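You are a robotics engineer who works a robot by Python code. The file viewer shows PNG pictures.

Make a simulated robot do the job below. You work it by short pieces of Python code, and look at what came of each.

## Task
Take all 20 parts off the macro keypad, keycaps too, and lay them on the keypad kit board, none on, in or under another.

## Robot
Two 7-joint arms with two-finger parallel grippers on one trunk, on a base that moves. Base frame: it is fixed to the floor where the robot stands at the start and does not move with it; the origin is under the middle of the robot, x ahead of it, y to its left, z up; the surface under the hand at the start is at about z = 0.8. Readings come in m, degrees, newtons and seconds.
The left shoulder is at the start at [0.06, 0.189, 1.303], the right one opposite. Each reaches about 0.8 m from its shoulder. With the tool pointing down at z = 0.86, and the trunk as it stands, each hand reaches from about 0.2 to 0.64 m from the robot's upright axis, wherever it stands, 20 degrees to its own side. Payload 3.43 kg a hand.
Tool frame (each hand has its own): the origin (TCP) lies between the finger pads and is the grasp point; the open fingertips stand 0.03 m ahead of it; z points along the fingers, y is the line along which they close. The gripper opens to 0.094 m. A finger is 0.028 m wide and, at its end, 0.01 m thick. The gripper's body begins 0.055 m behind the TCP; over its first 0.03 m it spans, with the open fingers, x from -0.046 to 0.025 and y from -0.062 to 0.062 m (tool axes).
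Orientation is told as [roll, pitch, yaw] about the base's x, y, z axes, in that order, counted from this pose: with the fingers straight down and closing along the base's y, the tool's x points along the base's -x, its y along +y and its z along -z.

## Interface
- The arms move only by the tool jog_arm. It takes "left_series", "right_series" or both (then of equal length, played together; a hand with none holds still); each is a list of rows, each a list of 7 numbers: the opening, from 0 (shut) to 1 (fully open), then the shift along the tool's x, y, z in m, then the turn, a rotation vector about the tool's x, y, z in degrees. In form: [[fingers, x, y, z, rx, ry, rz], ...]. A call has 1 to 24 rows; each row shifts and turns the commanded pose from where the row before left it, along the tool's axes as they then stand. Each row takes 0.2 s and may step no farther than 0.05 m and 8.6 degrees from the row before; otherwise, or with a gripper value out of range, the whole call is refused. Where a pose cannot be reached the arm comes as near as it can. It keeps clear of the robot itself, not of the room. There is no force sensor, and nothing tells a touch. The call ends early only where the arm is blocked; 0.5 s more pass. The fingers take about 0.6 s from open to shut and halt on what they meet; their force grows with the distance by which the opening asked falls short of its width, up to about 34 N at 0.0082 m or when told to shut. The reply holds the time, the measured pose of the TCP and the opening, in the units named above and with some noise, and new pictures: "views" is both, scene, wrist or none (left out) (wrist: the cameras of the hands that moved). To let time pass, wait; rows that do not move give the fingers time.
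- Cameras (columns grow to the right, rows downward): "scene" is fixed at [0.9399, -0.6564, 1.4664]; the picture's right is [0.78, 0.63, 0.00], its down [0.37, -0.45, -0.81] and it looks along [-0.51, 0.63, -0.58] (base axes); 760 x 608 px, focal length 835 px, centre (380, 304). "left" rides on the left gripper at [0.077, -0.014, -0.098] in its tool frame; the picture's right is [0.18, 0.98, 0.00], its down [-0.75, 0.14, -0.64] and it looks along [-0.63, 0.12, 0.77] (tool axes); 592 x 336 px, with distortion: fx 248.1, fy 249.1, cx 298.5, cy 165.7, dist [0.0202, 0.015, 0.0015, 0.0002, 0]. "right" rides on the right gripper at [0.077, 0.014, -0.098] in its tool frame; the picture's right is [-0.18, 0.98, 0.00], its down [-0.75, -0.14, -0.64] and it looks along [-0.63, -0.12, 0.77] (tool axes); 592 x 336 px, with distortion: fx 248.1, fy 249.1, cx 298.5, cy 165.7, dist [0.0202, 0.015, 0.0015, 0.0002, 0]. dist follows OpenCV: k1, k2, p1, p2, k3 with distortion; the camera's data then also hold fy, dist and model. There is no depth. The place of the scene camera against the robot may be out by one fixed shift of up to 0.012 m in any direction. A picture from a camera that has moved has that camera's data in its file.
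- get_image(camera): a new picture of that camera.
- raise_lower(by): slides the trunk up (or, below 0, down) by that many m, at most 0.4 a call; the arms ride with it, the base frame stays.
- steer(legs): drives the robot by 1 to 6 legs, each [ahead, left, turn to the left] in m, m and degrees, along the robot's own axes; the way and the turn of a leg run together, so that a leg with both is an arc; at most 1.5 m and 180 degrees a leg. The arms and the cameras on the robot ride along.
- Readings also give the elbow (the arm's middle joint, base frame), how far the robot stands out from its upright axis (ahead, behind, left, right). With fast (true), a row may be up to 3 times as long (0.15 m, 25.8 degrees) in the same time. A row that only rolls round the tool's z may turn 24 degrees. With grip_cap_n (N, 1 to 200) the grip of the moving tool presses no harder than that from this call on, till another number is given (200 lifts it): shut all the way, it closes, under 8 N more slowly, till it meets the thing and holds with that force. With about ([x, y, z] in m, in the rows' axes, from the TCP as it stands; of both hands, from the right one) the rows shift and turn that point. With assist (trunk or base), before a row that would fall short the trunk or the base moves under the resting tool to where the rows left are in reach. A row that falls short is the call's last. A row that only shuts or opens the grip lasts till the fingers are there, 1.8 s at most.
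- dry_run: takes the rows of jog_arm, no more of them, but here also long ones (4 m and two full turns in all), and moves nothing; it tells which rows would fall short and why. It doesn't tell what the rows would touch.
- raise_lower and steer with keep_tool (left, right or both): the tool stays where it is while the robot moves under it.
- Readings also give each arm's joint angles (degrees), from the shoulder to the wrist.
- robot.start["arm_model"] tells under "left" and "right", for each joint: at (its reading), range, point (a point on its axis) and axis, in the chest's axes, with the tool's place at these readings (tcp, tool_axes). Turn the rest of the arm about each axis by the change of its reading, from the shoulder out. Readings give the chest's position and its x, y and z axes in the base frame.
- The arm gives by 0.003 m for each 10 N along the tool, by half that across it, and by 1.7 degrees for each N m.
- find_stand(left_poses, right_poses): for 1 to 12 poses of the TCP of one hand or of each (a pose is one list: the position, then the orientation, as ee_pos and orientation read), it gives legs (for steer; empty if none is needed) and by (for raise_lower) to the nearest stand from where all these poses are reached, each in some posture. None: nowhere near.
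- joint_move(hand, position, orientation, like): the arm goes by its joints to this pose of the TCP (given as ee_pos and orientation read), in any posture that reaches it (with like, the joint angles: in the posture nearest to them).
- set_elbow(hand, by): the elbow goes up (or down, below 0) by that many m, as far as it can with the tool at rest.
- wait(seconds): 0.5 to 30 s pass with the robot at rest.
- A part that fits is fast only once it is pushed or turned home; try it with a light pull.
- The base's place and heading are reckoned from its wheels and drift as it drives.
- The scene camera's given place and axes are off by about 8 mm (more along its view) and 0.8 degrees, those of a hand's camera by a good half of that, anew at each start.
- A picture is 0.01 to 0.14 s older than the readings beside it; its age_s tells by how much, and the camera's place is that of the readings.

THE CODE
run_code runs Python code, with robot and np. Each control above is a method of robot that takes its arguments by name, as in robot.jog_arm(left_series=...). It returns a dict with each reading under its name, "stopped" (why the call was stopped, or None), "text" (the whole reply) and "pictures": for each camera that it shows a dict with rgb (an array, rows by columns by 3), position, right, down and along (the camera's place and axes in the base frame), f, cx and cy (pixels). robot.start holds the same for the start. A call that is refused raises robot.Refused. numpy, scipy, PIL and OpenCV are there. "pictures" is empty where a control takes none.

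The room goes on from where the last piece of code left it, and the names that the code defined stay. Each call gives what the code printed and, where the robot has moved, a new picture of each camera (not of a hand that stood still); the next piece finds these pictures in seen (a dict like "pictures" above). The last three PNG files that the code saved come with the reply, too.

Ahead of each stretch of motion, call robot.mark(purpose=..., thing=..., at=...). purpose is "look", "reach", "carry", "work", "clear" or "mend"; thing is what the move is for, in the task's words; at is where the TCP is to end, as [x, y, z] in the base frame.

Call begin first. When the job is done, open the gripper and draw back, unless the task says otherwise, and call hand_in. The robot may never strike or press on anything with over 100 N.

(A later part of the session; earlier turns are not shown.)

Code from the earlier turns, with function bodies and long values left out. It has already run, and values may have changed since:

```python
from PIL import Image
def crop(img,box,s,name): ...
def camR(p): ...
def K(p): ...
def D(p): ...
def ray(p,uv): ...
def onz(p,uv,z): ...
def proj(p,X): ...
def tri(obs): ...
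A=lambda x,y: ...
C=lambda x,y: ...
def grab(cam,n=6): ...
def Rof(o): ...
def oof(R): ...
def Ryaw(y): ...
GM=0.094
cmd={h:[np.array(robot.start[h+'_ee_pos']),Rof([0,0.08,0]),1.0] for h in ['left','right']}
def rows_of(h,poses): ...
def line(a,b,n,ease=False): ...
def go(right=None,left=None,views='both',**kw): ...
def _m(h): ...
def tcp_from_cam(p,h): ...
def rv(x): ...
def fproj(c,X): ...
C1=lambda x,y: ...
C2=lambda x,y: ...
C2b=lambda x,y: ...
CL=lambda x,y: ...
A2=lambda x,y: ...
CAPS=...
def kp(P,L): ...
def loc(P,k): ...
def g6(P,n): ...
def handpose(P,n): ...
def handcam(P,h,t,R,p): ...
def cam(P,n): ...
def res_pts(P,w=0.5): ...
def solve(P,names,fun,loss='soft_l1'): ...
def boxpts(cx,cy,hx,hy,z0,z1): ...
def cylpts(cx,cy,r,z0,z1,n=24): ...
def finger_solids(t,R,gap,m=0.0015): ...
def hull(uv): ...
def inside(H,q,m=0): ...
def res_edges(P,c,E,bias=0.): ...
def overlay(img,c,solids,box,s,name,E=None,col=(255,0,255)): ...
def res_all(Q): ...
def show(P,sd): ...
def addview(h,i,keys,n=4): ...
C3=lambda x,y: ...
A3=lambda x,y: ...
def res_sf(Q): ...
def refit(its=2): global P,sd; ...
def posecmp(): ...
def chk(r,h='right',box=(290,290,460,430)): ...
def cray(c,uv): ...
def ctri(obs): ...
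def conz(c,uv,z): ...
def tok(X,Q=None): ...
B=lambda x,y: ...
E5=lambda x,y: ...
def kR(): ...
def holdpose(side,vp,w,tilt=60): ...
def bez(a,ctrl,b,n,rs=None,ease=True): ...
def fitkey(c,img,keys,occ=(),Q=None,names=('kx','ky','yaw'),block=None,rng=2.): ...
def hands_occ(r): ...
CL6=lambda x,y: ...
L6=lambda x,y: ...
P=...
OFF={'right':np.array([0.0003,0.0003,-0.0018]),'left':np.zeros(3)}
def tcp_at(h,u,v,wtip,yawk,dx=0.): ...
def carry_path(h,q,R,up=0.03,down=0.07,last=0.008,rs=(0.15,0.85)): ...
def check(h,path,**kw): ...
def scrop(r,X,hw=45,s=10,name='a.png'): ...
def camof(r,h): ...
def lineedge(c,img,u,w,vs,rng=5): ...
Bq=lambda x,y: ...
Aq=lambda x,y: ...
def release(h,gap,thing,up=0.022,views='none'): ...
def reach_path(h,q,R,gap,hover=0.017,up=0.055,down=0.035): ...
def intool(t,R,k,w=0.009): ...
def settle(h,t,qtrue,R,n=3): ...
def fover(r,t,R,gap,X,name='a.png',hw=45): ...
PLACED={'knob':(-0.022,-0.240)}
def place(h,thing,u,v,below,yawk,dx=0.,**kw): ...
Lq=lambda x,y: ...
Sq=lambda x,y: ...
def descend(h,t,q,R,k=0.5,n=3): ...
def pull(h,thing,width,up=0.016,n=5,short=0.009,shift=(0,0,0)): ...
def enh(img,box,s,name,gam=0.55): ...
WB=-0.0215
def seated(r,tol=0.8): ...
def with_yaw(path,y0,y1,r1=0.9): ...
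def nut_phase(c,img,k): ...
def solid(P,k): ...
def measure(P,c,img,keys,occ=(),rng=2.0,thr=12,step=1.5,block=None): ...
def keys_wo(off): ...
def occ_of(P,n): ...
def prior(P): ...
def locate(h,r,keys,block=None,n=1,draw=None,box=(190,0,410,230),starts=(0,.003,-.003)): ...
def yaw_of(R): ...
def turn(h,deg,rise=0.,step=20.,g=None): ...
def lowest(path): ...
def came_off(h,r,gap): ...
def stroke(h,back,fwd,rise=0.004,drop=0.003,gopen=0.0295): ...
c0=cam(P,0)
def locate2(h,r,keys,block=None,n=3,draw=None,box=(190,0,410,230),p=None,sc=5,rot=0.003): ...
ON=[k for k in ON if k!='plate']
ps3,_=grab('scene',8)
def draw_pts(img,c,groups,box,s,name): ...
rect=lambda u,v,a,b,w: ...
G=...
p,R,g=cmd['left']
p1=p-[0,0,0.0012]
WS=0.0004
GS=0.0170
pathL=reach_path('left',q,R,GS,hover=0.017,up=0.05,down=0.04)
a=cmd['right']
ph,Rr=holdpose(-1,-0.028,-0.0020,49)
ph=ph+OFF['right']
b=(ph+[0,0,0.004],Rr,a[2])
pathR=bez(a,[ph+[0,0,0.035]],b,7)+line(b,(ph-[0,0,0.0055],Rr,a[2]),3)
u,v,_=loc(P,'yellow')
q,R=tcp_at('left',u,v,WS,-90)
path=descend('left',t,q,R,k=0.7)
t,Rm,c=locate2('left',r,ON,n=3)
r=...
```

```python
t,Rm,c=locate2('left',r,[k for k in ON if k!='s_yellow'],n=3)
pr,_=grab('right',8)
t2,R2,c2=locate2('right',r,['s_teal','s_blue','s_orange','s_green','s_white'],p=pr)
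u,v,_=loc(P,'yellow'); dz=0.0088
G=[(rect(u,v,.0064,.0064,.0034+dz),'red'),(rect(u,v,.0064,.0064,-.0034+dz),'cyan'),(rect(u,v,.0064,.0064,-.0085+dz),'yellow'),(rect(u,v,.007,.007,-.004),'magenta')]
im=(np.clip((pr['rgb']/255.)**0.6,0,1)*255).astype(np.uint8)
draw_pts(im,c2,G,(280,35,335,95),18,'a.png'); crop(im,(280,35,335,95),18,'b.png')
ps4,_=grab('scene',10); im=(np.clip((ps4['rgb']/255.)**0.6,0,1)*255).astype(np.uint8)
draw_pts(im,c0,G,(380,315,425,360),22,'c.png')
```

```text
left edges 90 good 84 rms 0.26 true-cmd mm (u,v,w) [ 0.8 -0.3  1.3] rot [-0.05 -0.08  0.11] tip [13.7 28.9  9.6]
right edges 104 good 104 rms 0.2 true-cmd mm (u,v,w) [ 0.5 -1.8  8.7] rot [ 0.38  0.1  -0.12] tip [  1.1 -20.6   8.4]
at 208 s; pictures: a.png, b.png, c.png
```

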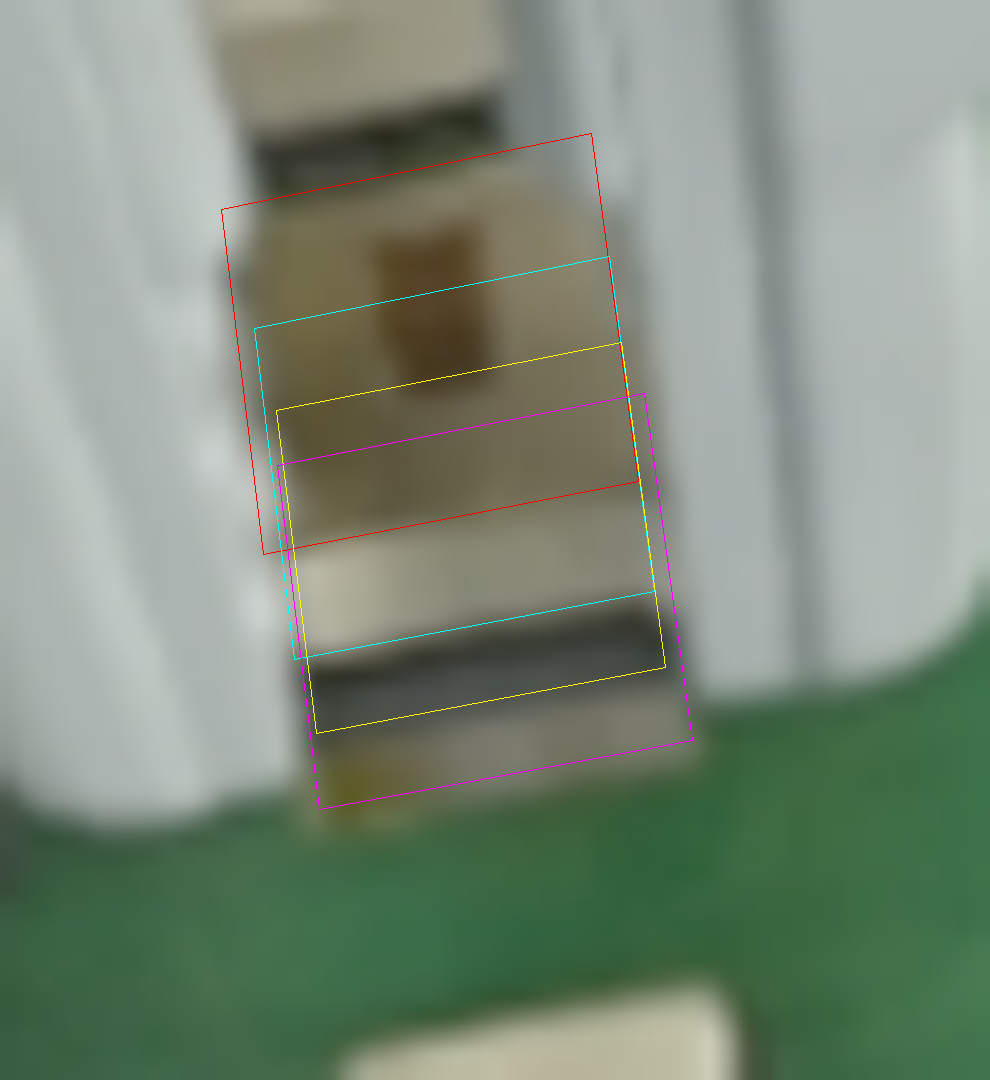

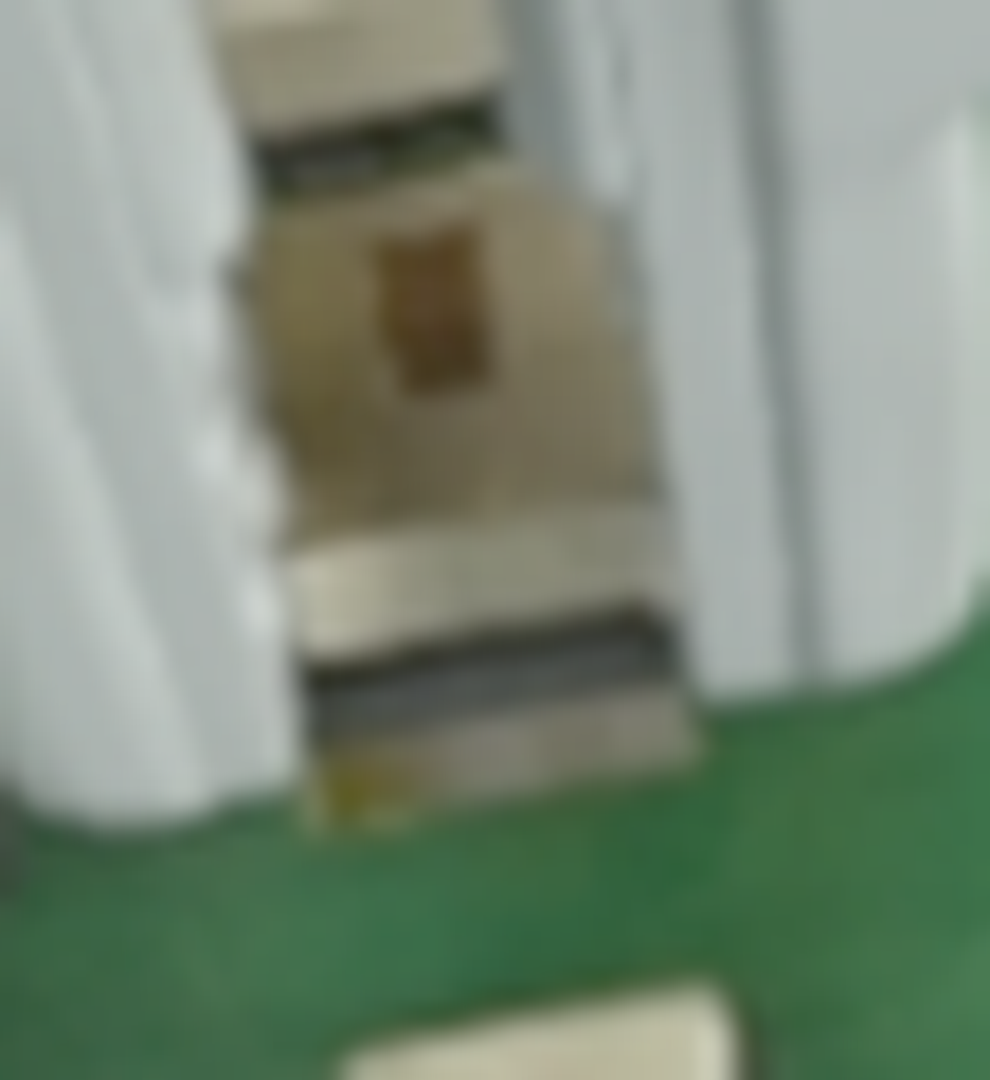

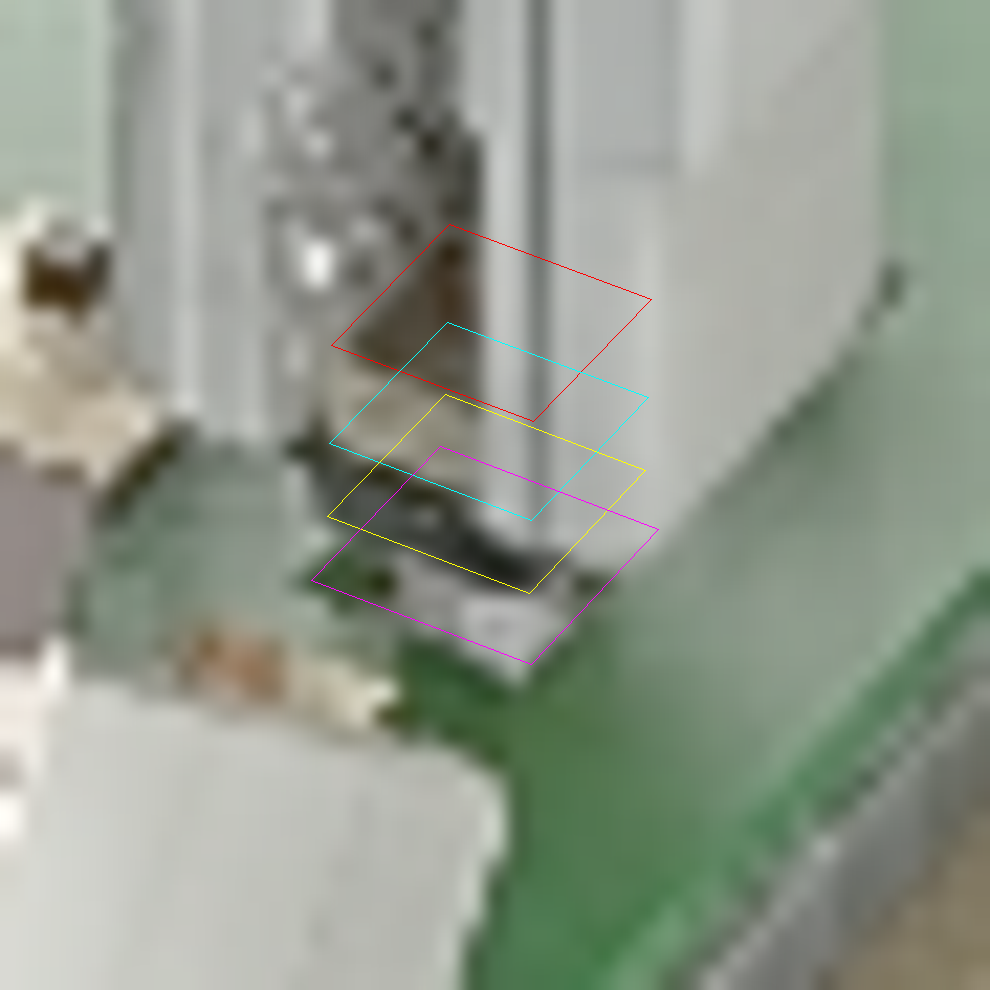

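```python
ON.remove('s_yellow')
q,R=tcp_at('left',0.070,0.150,WB+0.0068,-90)
a=cmd['left']; a1=(a[0]+[0,0,0.010],a[1],a[2]); b=(q+[0,0,0.008],R,a[2])
path=[a1]+bez(a1,[a1[0]+[0,0,0.03],q+[0,0,0.07]],b,7)+line(b,(q,R,a[2]),2)
print(lowest(path)[:,:3]); check('left',path)
robot.mark(purpose='carry',thing='switch to the keypad kit board',at=q.tolist())
r=go(left=path); PLACED['s_yellow']=(0.070,0.150)
ps5,_=grab('scene',8); im=(np.clip((ps5['rgb']/255.)**0.7,0,1)*255).astype(np.uint8)
uv=fproj(c0,kp(P,[.07,.15,-.018]))[0].round().astype(int); bx=(uv[0]-25,uv[1]-25,uv[0]+25,uv[1]+25)
crop(im,bx,18,'a.png'); crop(grab('left',3)[0]['rgb'],(240,50,360,170),8,'b.png')
```

```text
[[ 11.  15.  18.]
 [ 15.  23.  31.]
 [ 24.  43.  38.]
 [ 36.  69.  40.]
 [ 49.  96.  36.]
 [ 60. 120.  25.]
 [ 67. 133.   8.]
 [ 68. 136.  -8.]
 [ 68. 136. -12.]
 [ 68. 136. -16.]]
97 left t 210.7 pos [0.4842, 0.1268, 0.8472] err mm [1.  0.2 1.5] ori [0.2, 0.0, -81.9] gap 0.0122
at 211 s; pictures: scene, left, a.png, b.png
```

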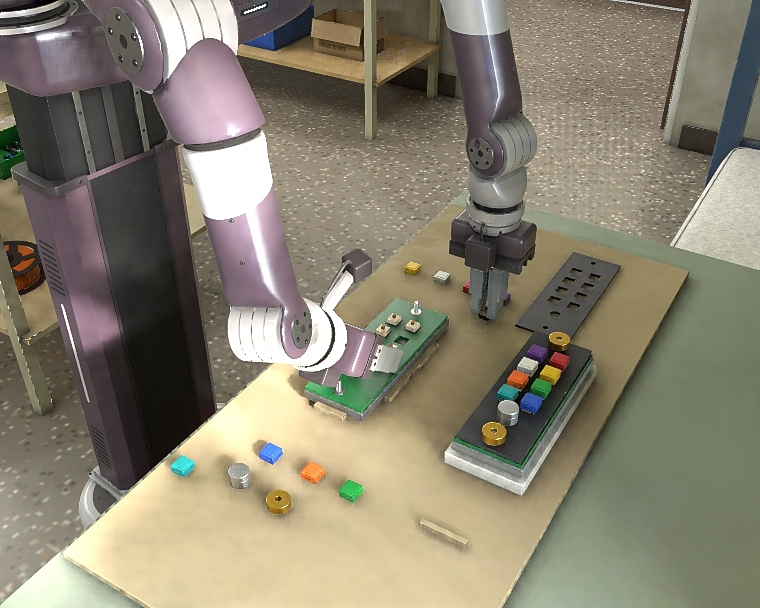

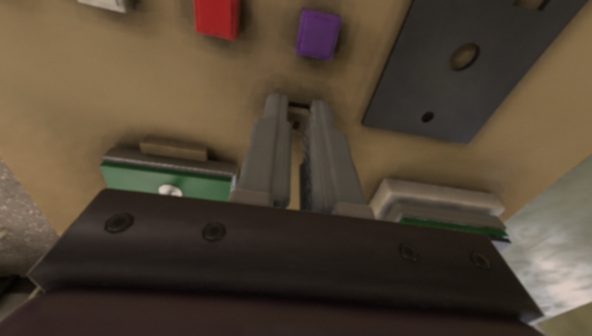

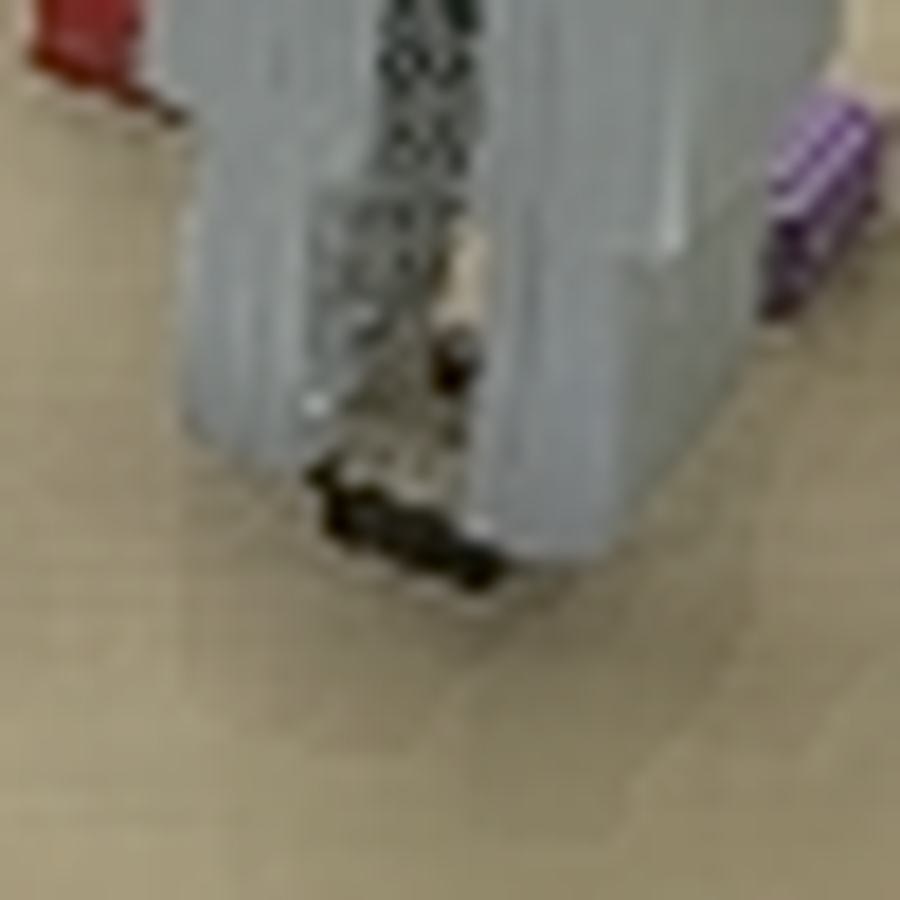

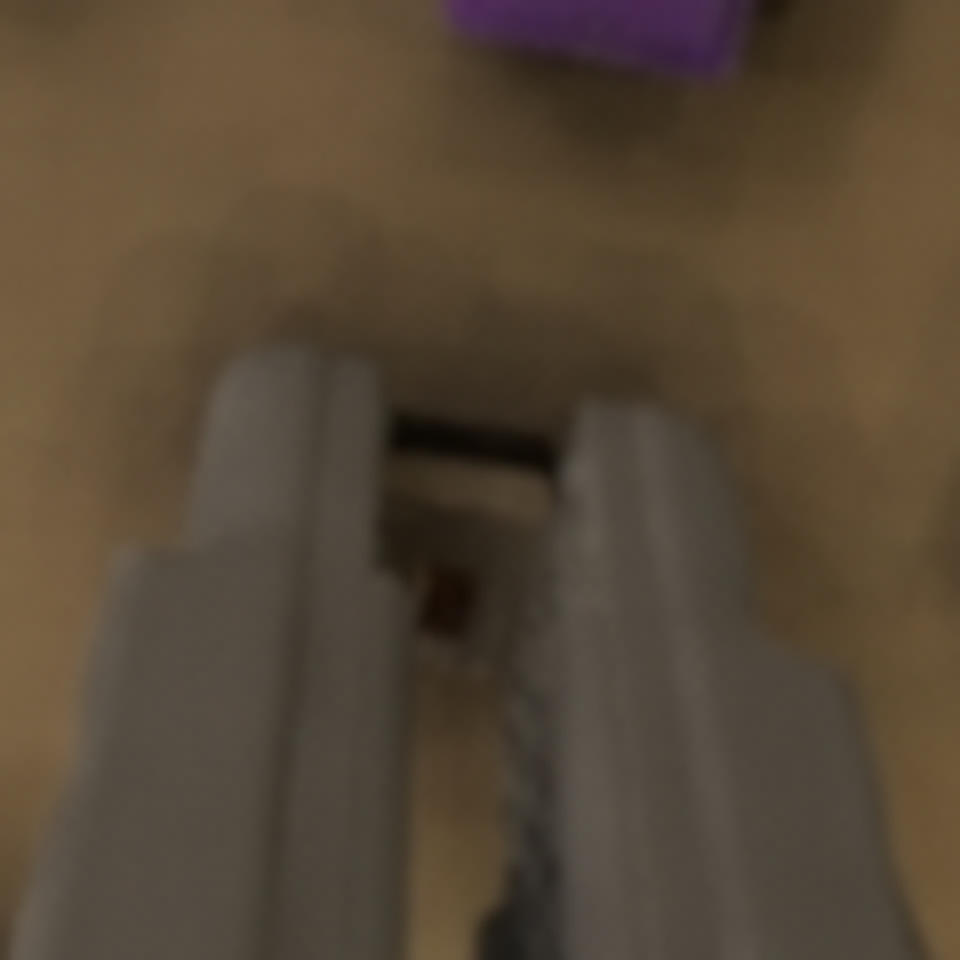

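```python
def sw_hover(h,k,gap,yawk,du=0.,dv=0.):
    u,v,_=loc(P,k); q,R=tcp_at(h,u+du,v+dv,WS,yawk)
    path=reach_path(h,q,R,gap,hover=0.017,up=0.05,down=0.04); check(h,path)
    robot.mark(purpose='reach',thing='switch (under the %s keycap)'%k,at=q.tolist())
    r=go(**{h:path}); t,Rm,c=locate2(h,r,ON,n=3,draw='a.png'); print('in tool',intool(t,Rm,k,0.003))
    return r,t
r=release('left',0.020,'switch',up=0.018)
r,t=sw_hover('left','white',0.020,-90,-0.0005,0.0002)
ps6,_=grab('scene',8); im=(np.clip((ps6['rgb']/255.)**0.7,0,1)*255).astype(np.uint8); crop(im,bx,18,'b.png')
```

```text
98 left t 212.1 pos [0.4818, 0.1271, 0.8662] err mm [-1.4  0.5  2.5] ori [0.3, 0.0, -81.9] gap 0.0202
99 left t 213.7 pos [0.4176, -0.0057, 0.8796] err mm [ 0.7 -0.7  1.8] ori [0.2, 0.2, -81.9] gap 0.0202
left edges 119 good 106 rms 0.39 true-cmd mm (u,v,w) [ 0.5 -0.5  2.1] rot [ 0.18 -0.11  0.11] tip [-13.5  28.7  18.3]
in tool [-0.   0.1 45.3]
at 214 s; pictures: scene, left, a.png, b.png
```

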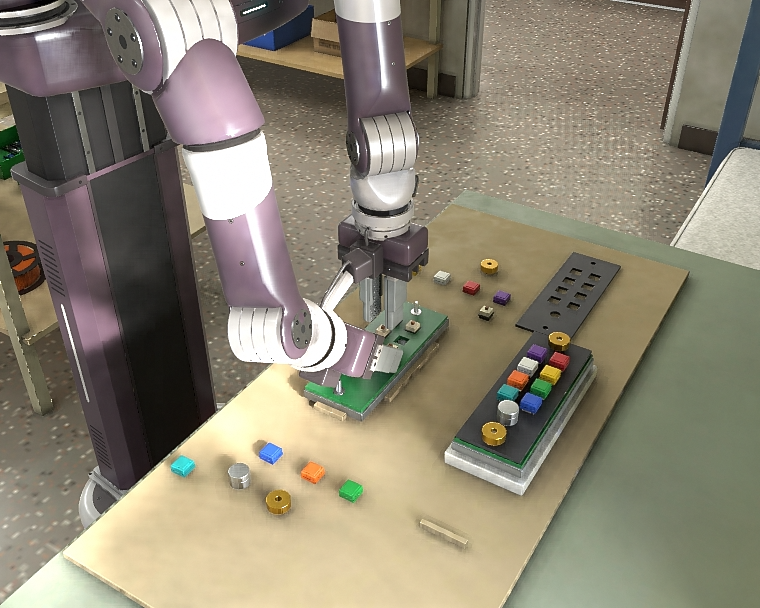

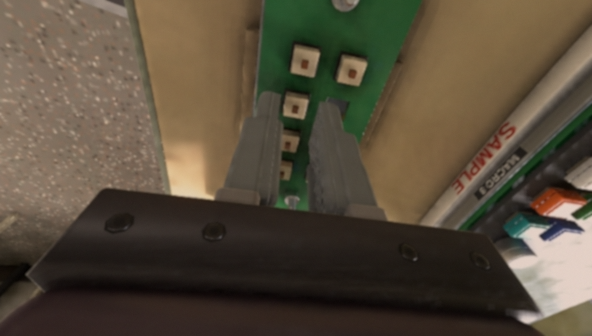

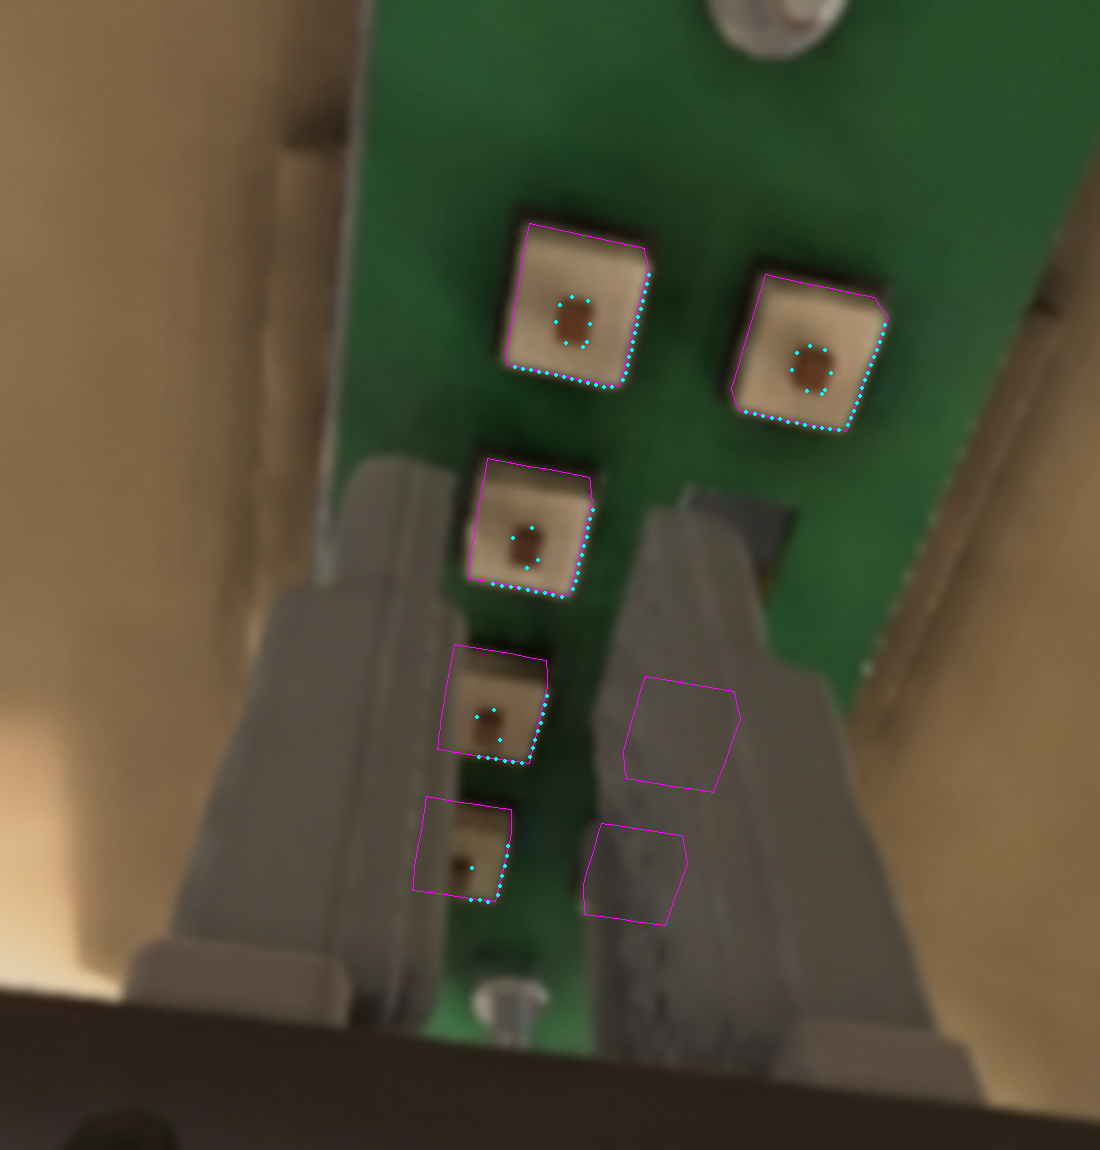

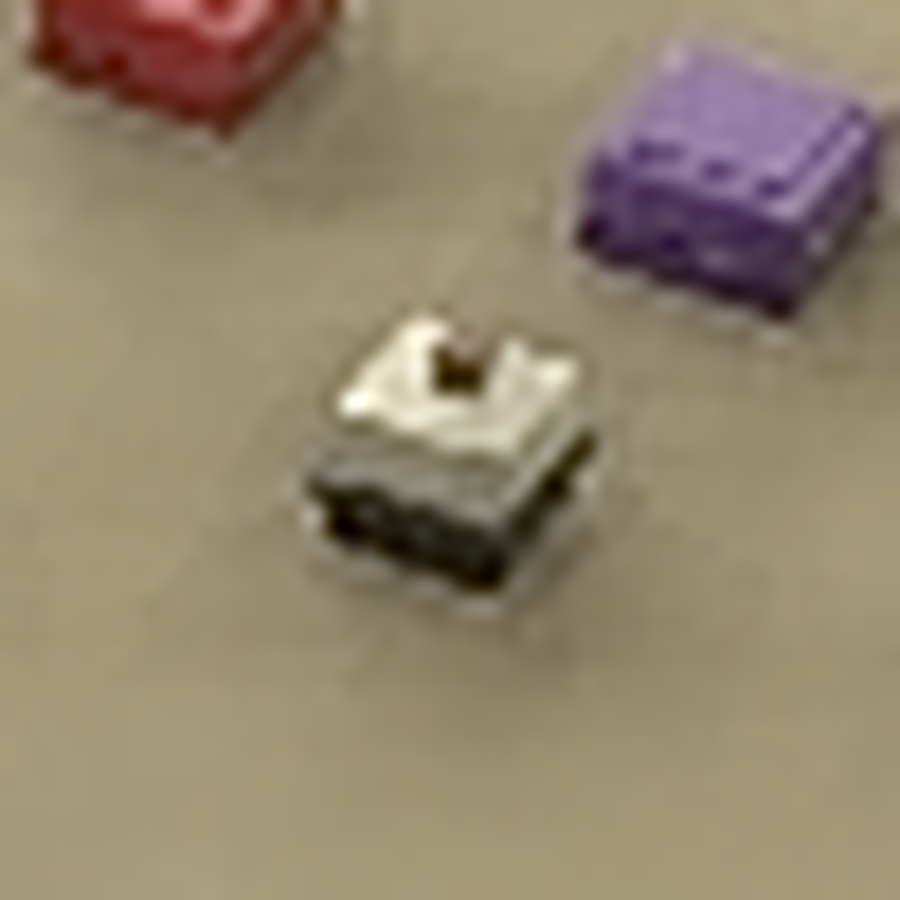

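```python
def sw_take(h,k,t,yawk,up=0.013):
    u,v,_=loc(P,k); q,R=tcp_at(h,u,v,WS,yawk)
    path=descend(h,t,q,R,k=0.7); r=go(**{h:path})
    t,Rm,c=locate2(h,r,ON,n=2); w=tok(t+0.03*Rm[:,2])[2]
    if abs(w-WS)>0.0016: print('tips not at depth',w); return r,False,w
    r=pull(h,'switch',0.0129,up=up,n=4)
    ok=came_off(h,r,0.0122)
    if ok: ON.remove('s_'+k)
    return r,ok,w
def sw_place(h,k,u,v,w,yawk):
    q,R=tcp_at(h,u,v,WB+0.0059+w,yawk)
    a=cmd[h]; a1=(a[0]+[0,0,0.008],a[1],a[2]); b=(q+[0,0,0.008],R,a[2])
    n=int(np.ceil((np.linalg.norm(q-a[0])+0.07)/0.031))
    path=[a1]+bez(a1,[a1[0]+[0,0,0.03],q+[0,0,0.075]],b,n)+line(b,(q,R,a[2]),2)
    print(lowest(path)[:,:3].tolist()); check(h,path)
    robot.mark(purpose='carry',thing='switch to the keypad kit board',at=q.tolist())
    r=go(**{h:path}); PLACED['s_'+k]=(u,v); return r
r,ok,w=sw_take('left','white',t,-90); print(ok,w)
crop(grab('right',2)[0]['rgb'],(230,0,390,130),7,'b.png')
if ok: r=sw_place('left','white',-0.064,0.150,w,-90)
```

```text
100 left t 214.8 pos [0.4183, -0.0052, 0.8629] err mm [ 1.1 -0.3  2.3] ori [0.2, 0.1, -81.9] gap 0.0202
left edges 127 good 108 rms 0.42 true-cmd mm (u,v,w) [ 0.6 -0.5  2.9] rot [ 0.13 -0.12  0.11] tip [-13.1  28.6   1.9]
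101 left t 217.1 pos [0.4176, -0.0046, 0.8752] err mm [0.4 0.3 1.6] ori [0.2, 0.1, -81.9] gap 0.0121
True 0.0018571364453657813
[[-16.0, 15.0, 20.0], [-19.0, 23.0, 32.0], [-27.0, 43.0, 41.0], [-38.0, 69.0, 43.0], [-50.0, 97.0, 39.0], [-60.0, 121.0, 27.0], [-65.0, 134.0, 9.0], [-66.0, 136.0, -7.0], [-66.0, 136.0, -11.0], [-66.0, 136.0, -15.0]]
102 left t 219.5 pos [0.3495, 0.1079, 0.8472] err mm [-1.  -0.1  0.5] ori [0.1, 0.1, -81.9] gap 0.0121
at 219 s; pictures: scene, left, b.png
```

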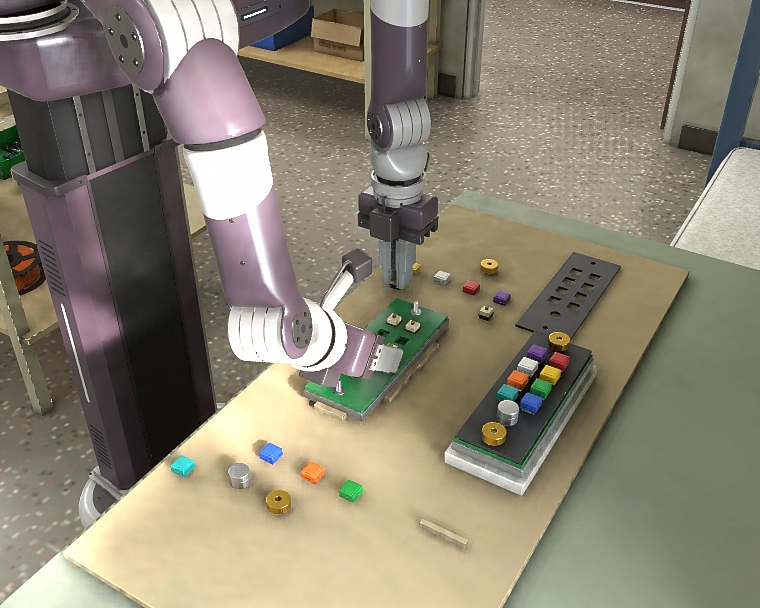

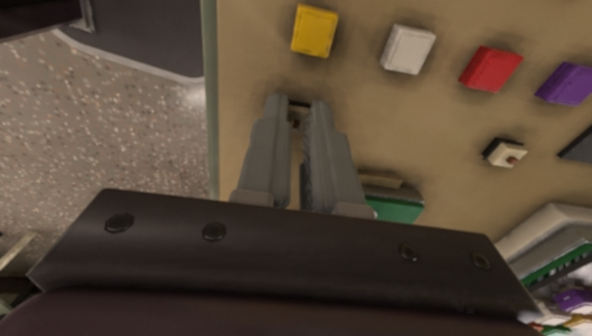

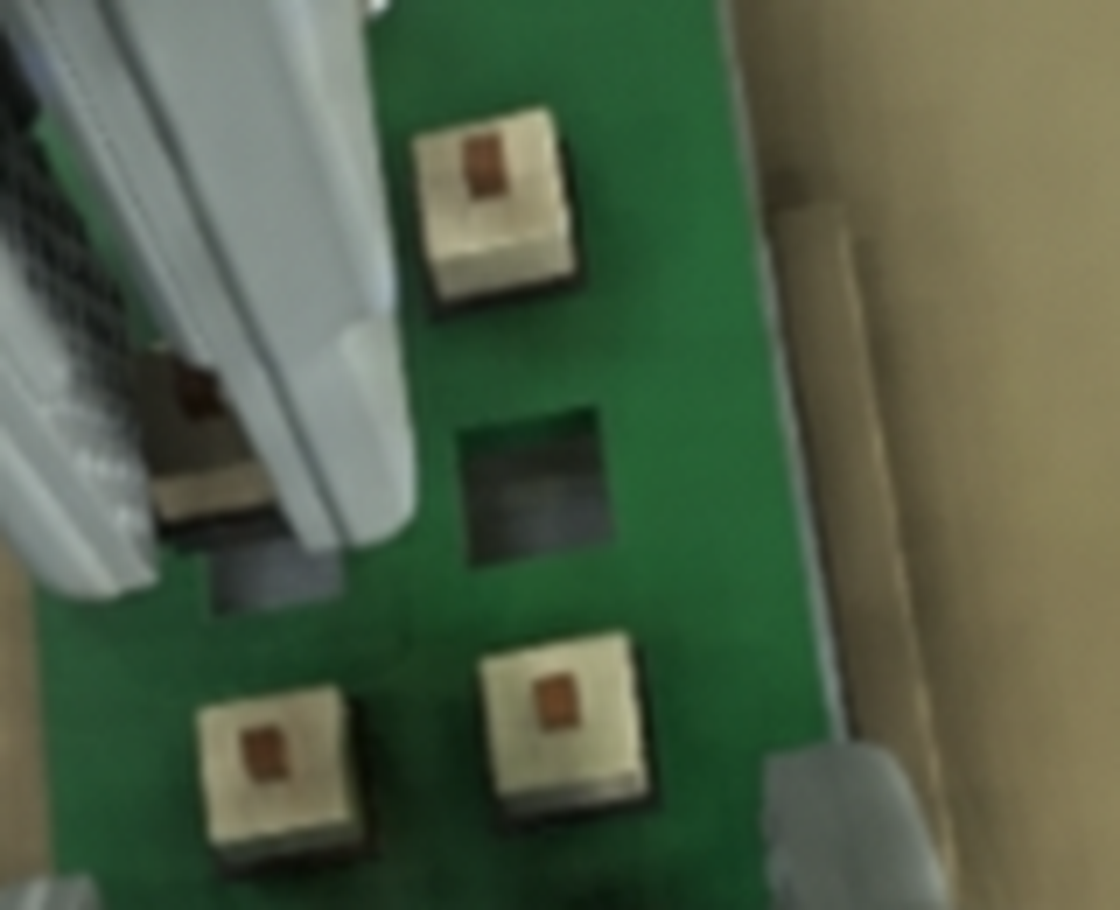

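```python
r=release('left',GS,'switch',up=0.018)
r,t=sw_hover('left','purple',GS,-90,-0.0005,0.0002)
```

```text
103 left t 221.0 pos [0.3498, 0.1064, 0.8666] err mm [-0.7 -1.6  1.9] ori [0.2, 0.0, -82.0] gap 0.0171
104 left t 222.5 pos [0.4122, 0.0221, 0.8787] err mm [-1.   0.6  0.9] ori [0.1, 0.2, -81.9] gap 0.0171
left edges 34 good 32 rms 0.35 true-cmd mm (u,v,w) [-0.8  0.3  2.4] rot [ 0.13 -0.08  0.14] tip [-14.8  56.2  18.6]
in tool [-0.8  1.4 45.6]
at 222 s; pictures: scene, left, a.png
```

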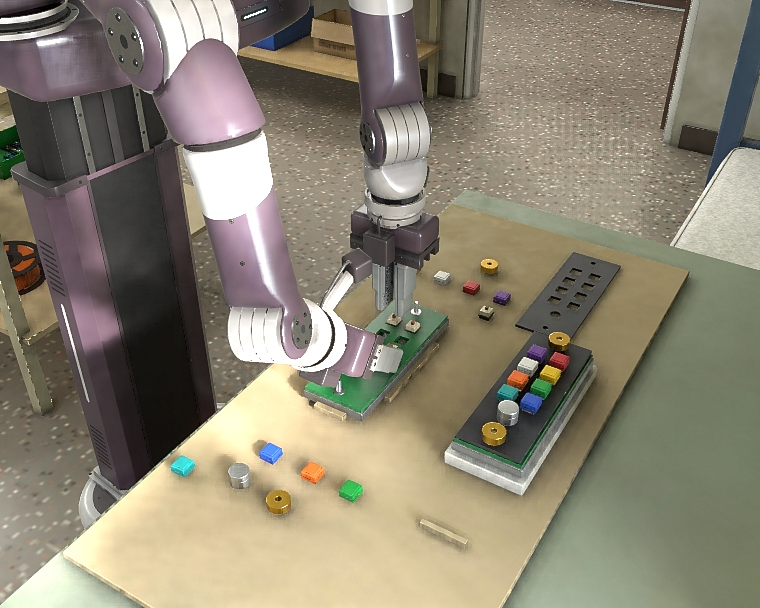

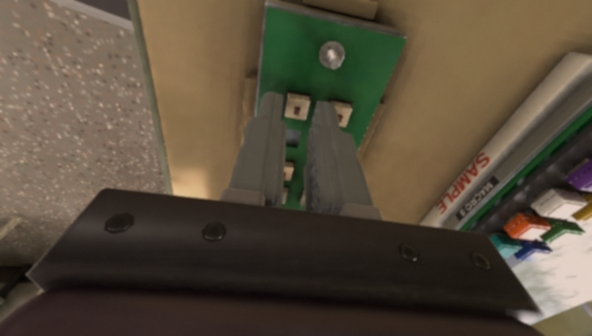

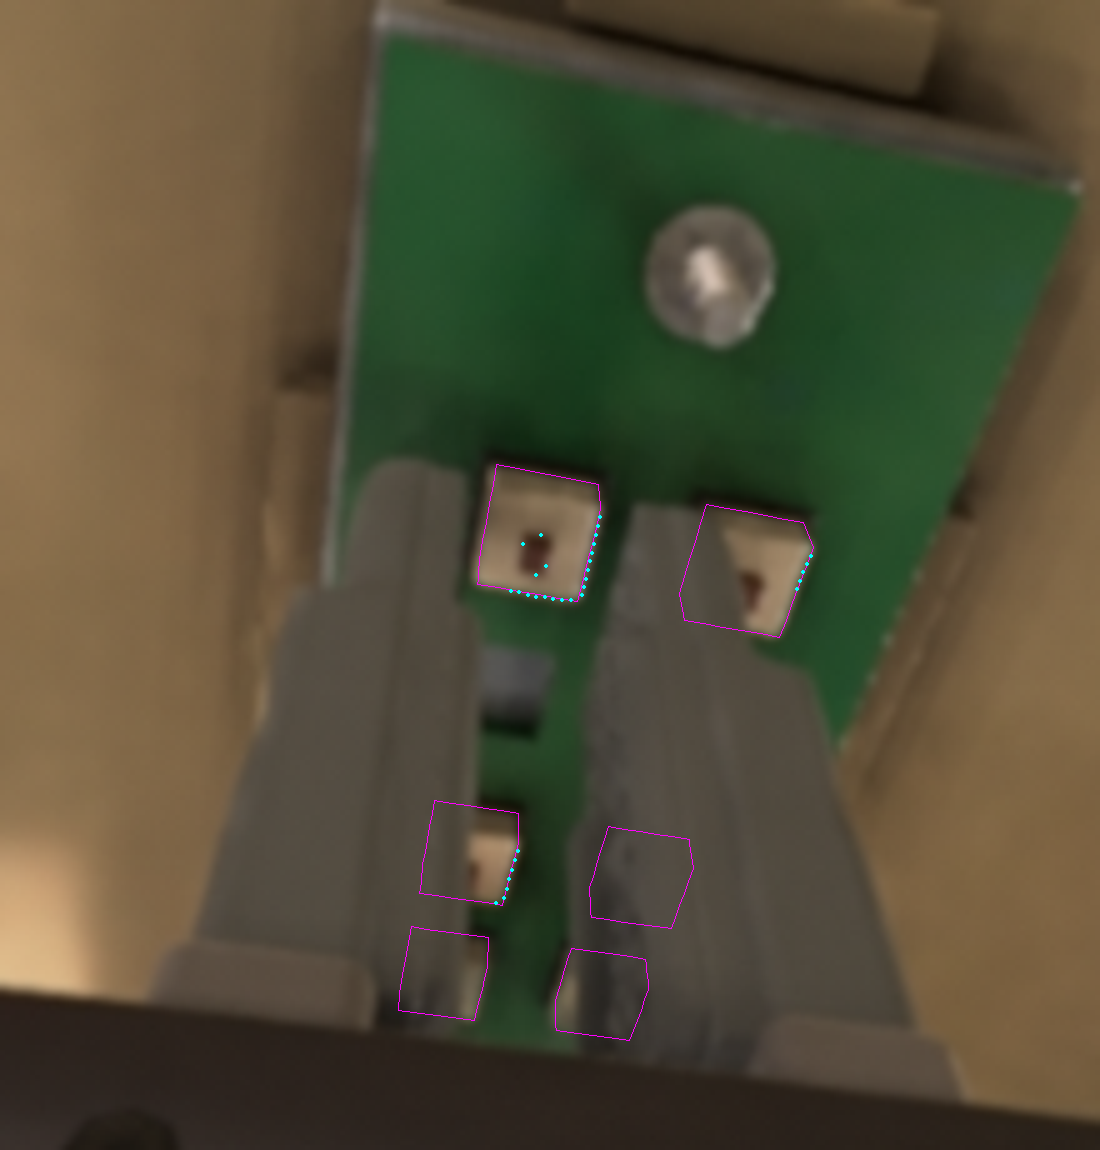

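```python
def sw_take(h,k,t,yawk,up=0.012,dz=0.):
    u,v,_=loc(P,k); q,R=tcp_at(h,u,v,WS+dz,yawk)
    path=descend(h,t,q,R,k=0.7); r=go(**{h:path})
    t,Rm,c=locate2(h,r,ON,n=2); w=tok(t+0.03*Rm[:,2])[2]
    if abs(w-WS)>0.0018: print('tips not at depth',w); return r,False,w
    r=pull(h,'switch',0.0129,up=up,n=4)
    ok=came_off(h,r,0.0122)
    if ok: ON.remove('s_'+k)
    return r,ok,w
r,ok,w=sw_take('left','purple',t,-90,up=0.011,dz=-0.0006); print(ok,w)
crop(grab('right',2)[0]['rgb'],(230,0,390,130),7,'b.png')
crop(grab('scene',4)[0]['rgb'],(295,280,460,430),7,'c.png')
```

```text
105 left t 223.5 pos [0.4131, 0.0207, 0.8621] err mm [-1.4 -0.4  2.2] ori [0.1, 0.1, -81.9] gap 0.0171
left edges 20 good 16 rms 0.33 true-cmd mm (u,v,w) [-0.3 -0.8  1.7] rot [ 0.07 -0.06  0.07] tip [-13.2  54.5  -0.1]
106 left t 225.2 pos [0.4147, 0.0218, 0.8717] err mm [0.2 0.7 0.8] ori [0.1, 0.1, -81.9] gap 0.0121
True -6.959832865938154e-05
at 225 s; pictures: scene, left, b.png, c.png
```

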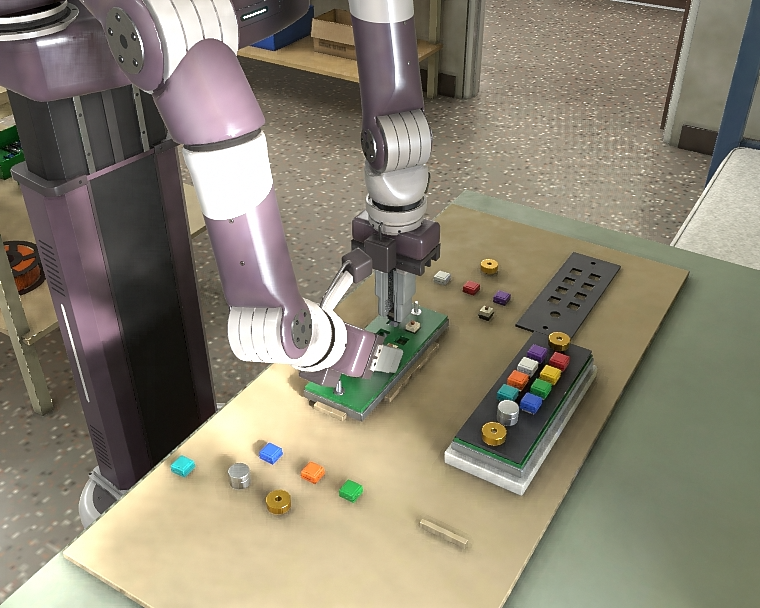

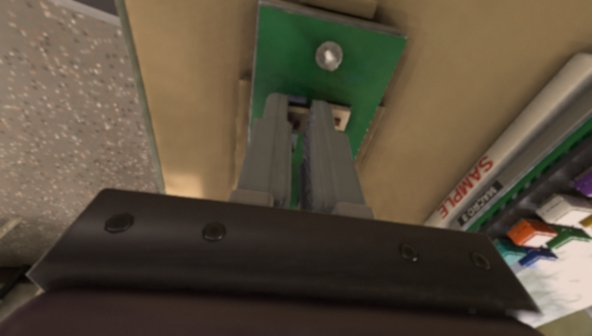

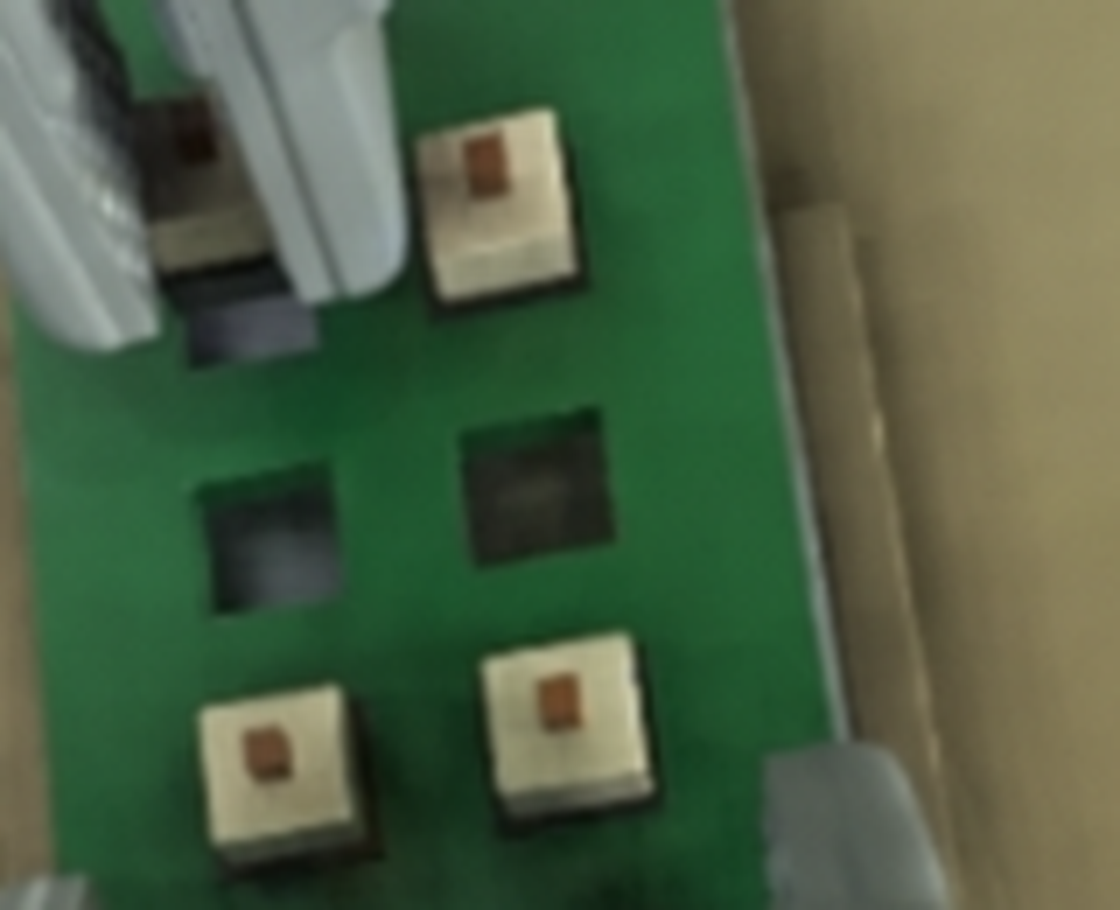

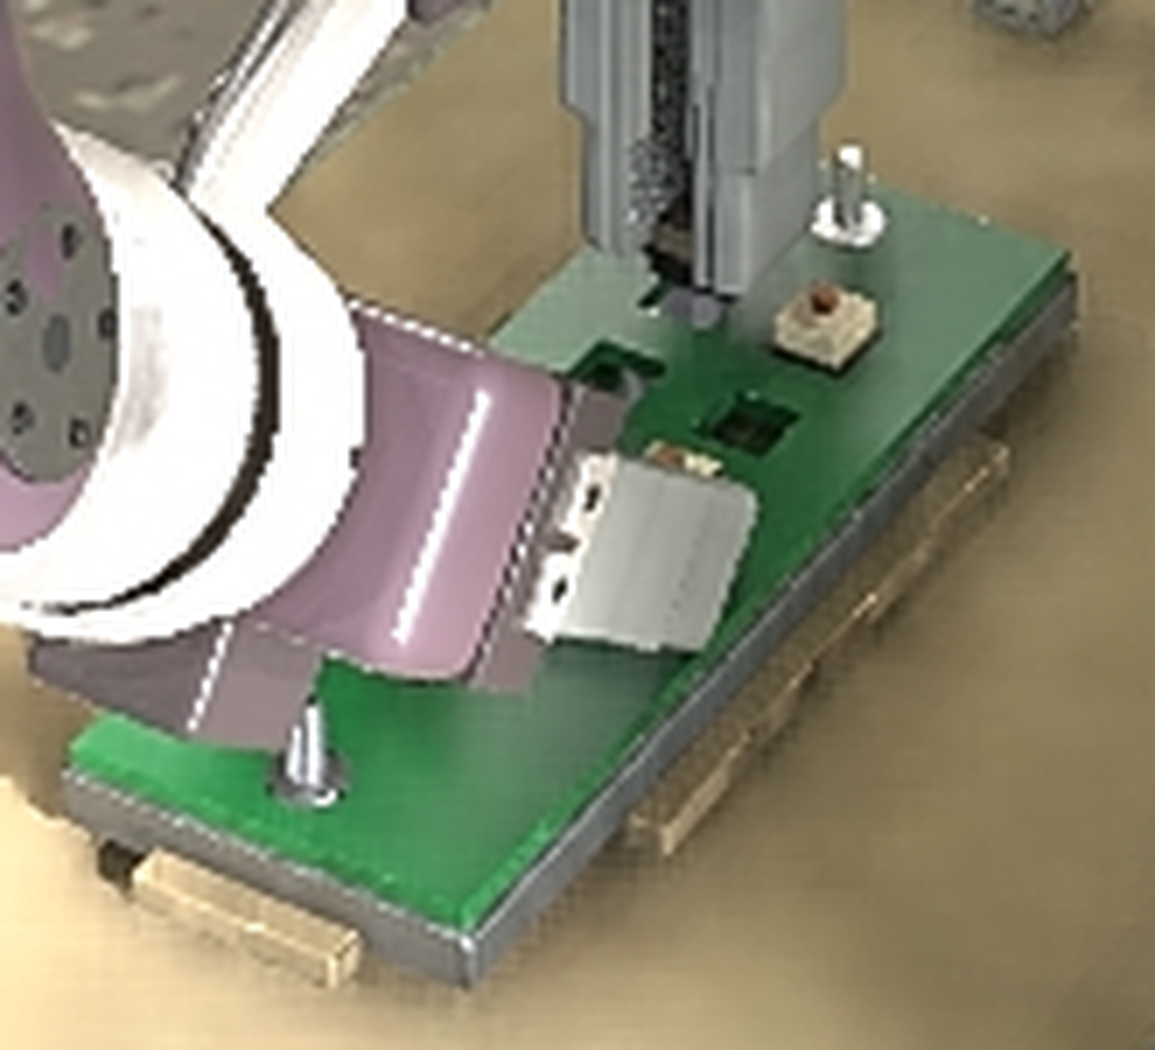

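```python
r=sw_place('left','purple',-0.019,0.150,w+0.0003,-90)
crop(r['pictures']['scene']['rgb'],(380,240,520,340),8,'b.png')
assert abs(r['left_finger_gap']-0.0122)<0.0012
r=release('left',0.020,'switch',up=0.018)
r,t=sw_hover('left','red',0.020,-90,-0.0003,0.0002)
```

```text
[[-15.0, 41.0, 17.0], [-15.0, 49.0, 31.0], [-17.0, 70.0, 40.0], [-19.0, 98.0, 39.0], [-20.0, 122.0, 27.0], [-21.0, 134.0, 7.0], [-21.0, 136.0, -9.0], [-21.0, 136.0, -13.0], [-21.0, 136.0, -17.0]]
107 left t 227.4 pos [0.3953, 0.1137, 0.847] err mm [ 0.2 -0.6  1.9] ori [0.1, 0.1, -81.9] gap 0.0121
108 left t 228.8 pos [0.3941, 0.1146, 0.8658] err mm [-1.   0.3  2.7] ori [0.1, 0.1, -81.9] gap 0.02
109 left t 230.3 pos [0.4393, 0.0251, 0.8799] err mm [-0.6 -0.2  2.1] ori [0.3, 0.1, -81.8] gap 0.02
left edges 35 good 32 rms 0.3 true-cmd mm (u,v,w) [-0.2 -1.2  1.9] rot [ 0.05 -0.18  0.08] tip [12.8 54.7 18.1]
in tool [ 0.7  0.5 45.1]
at 230 s; pictures: scene, left, b.png, a.png
```

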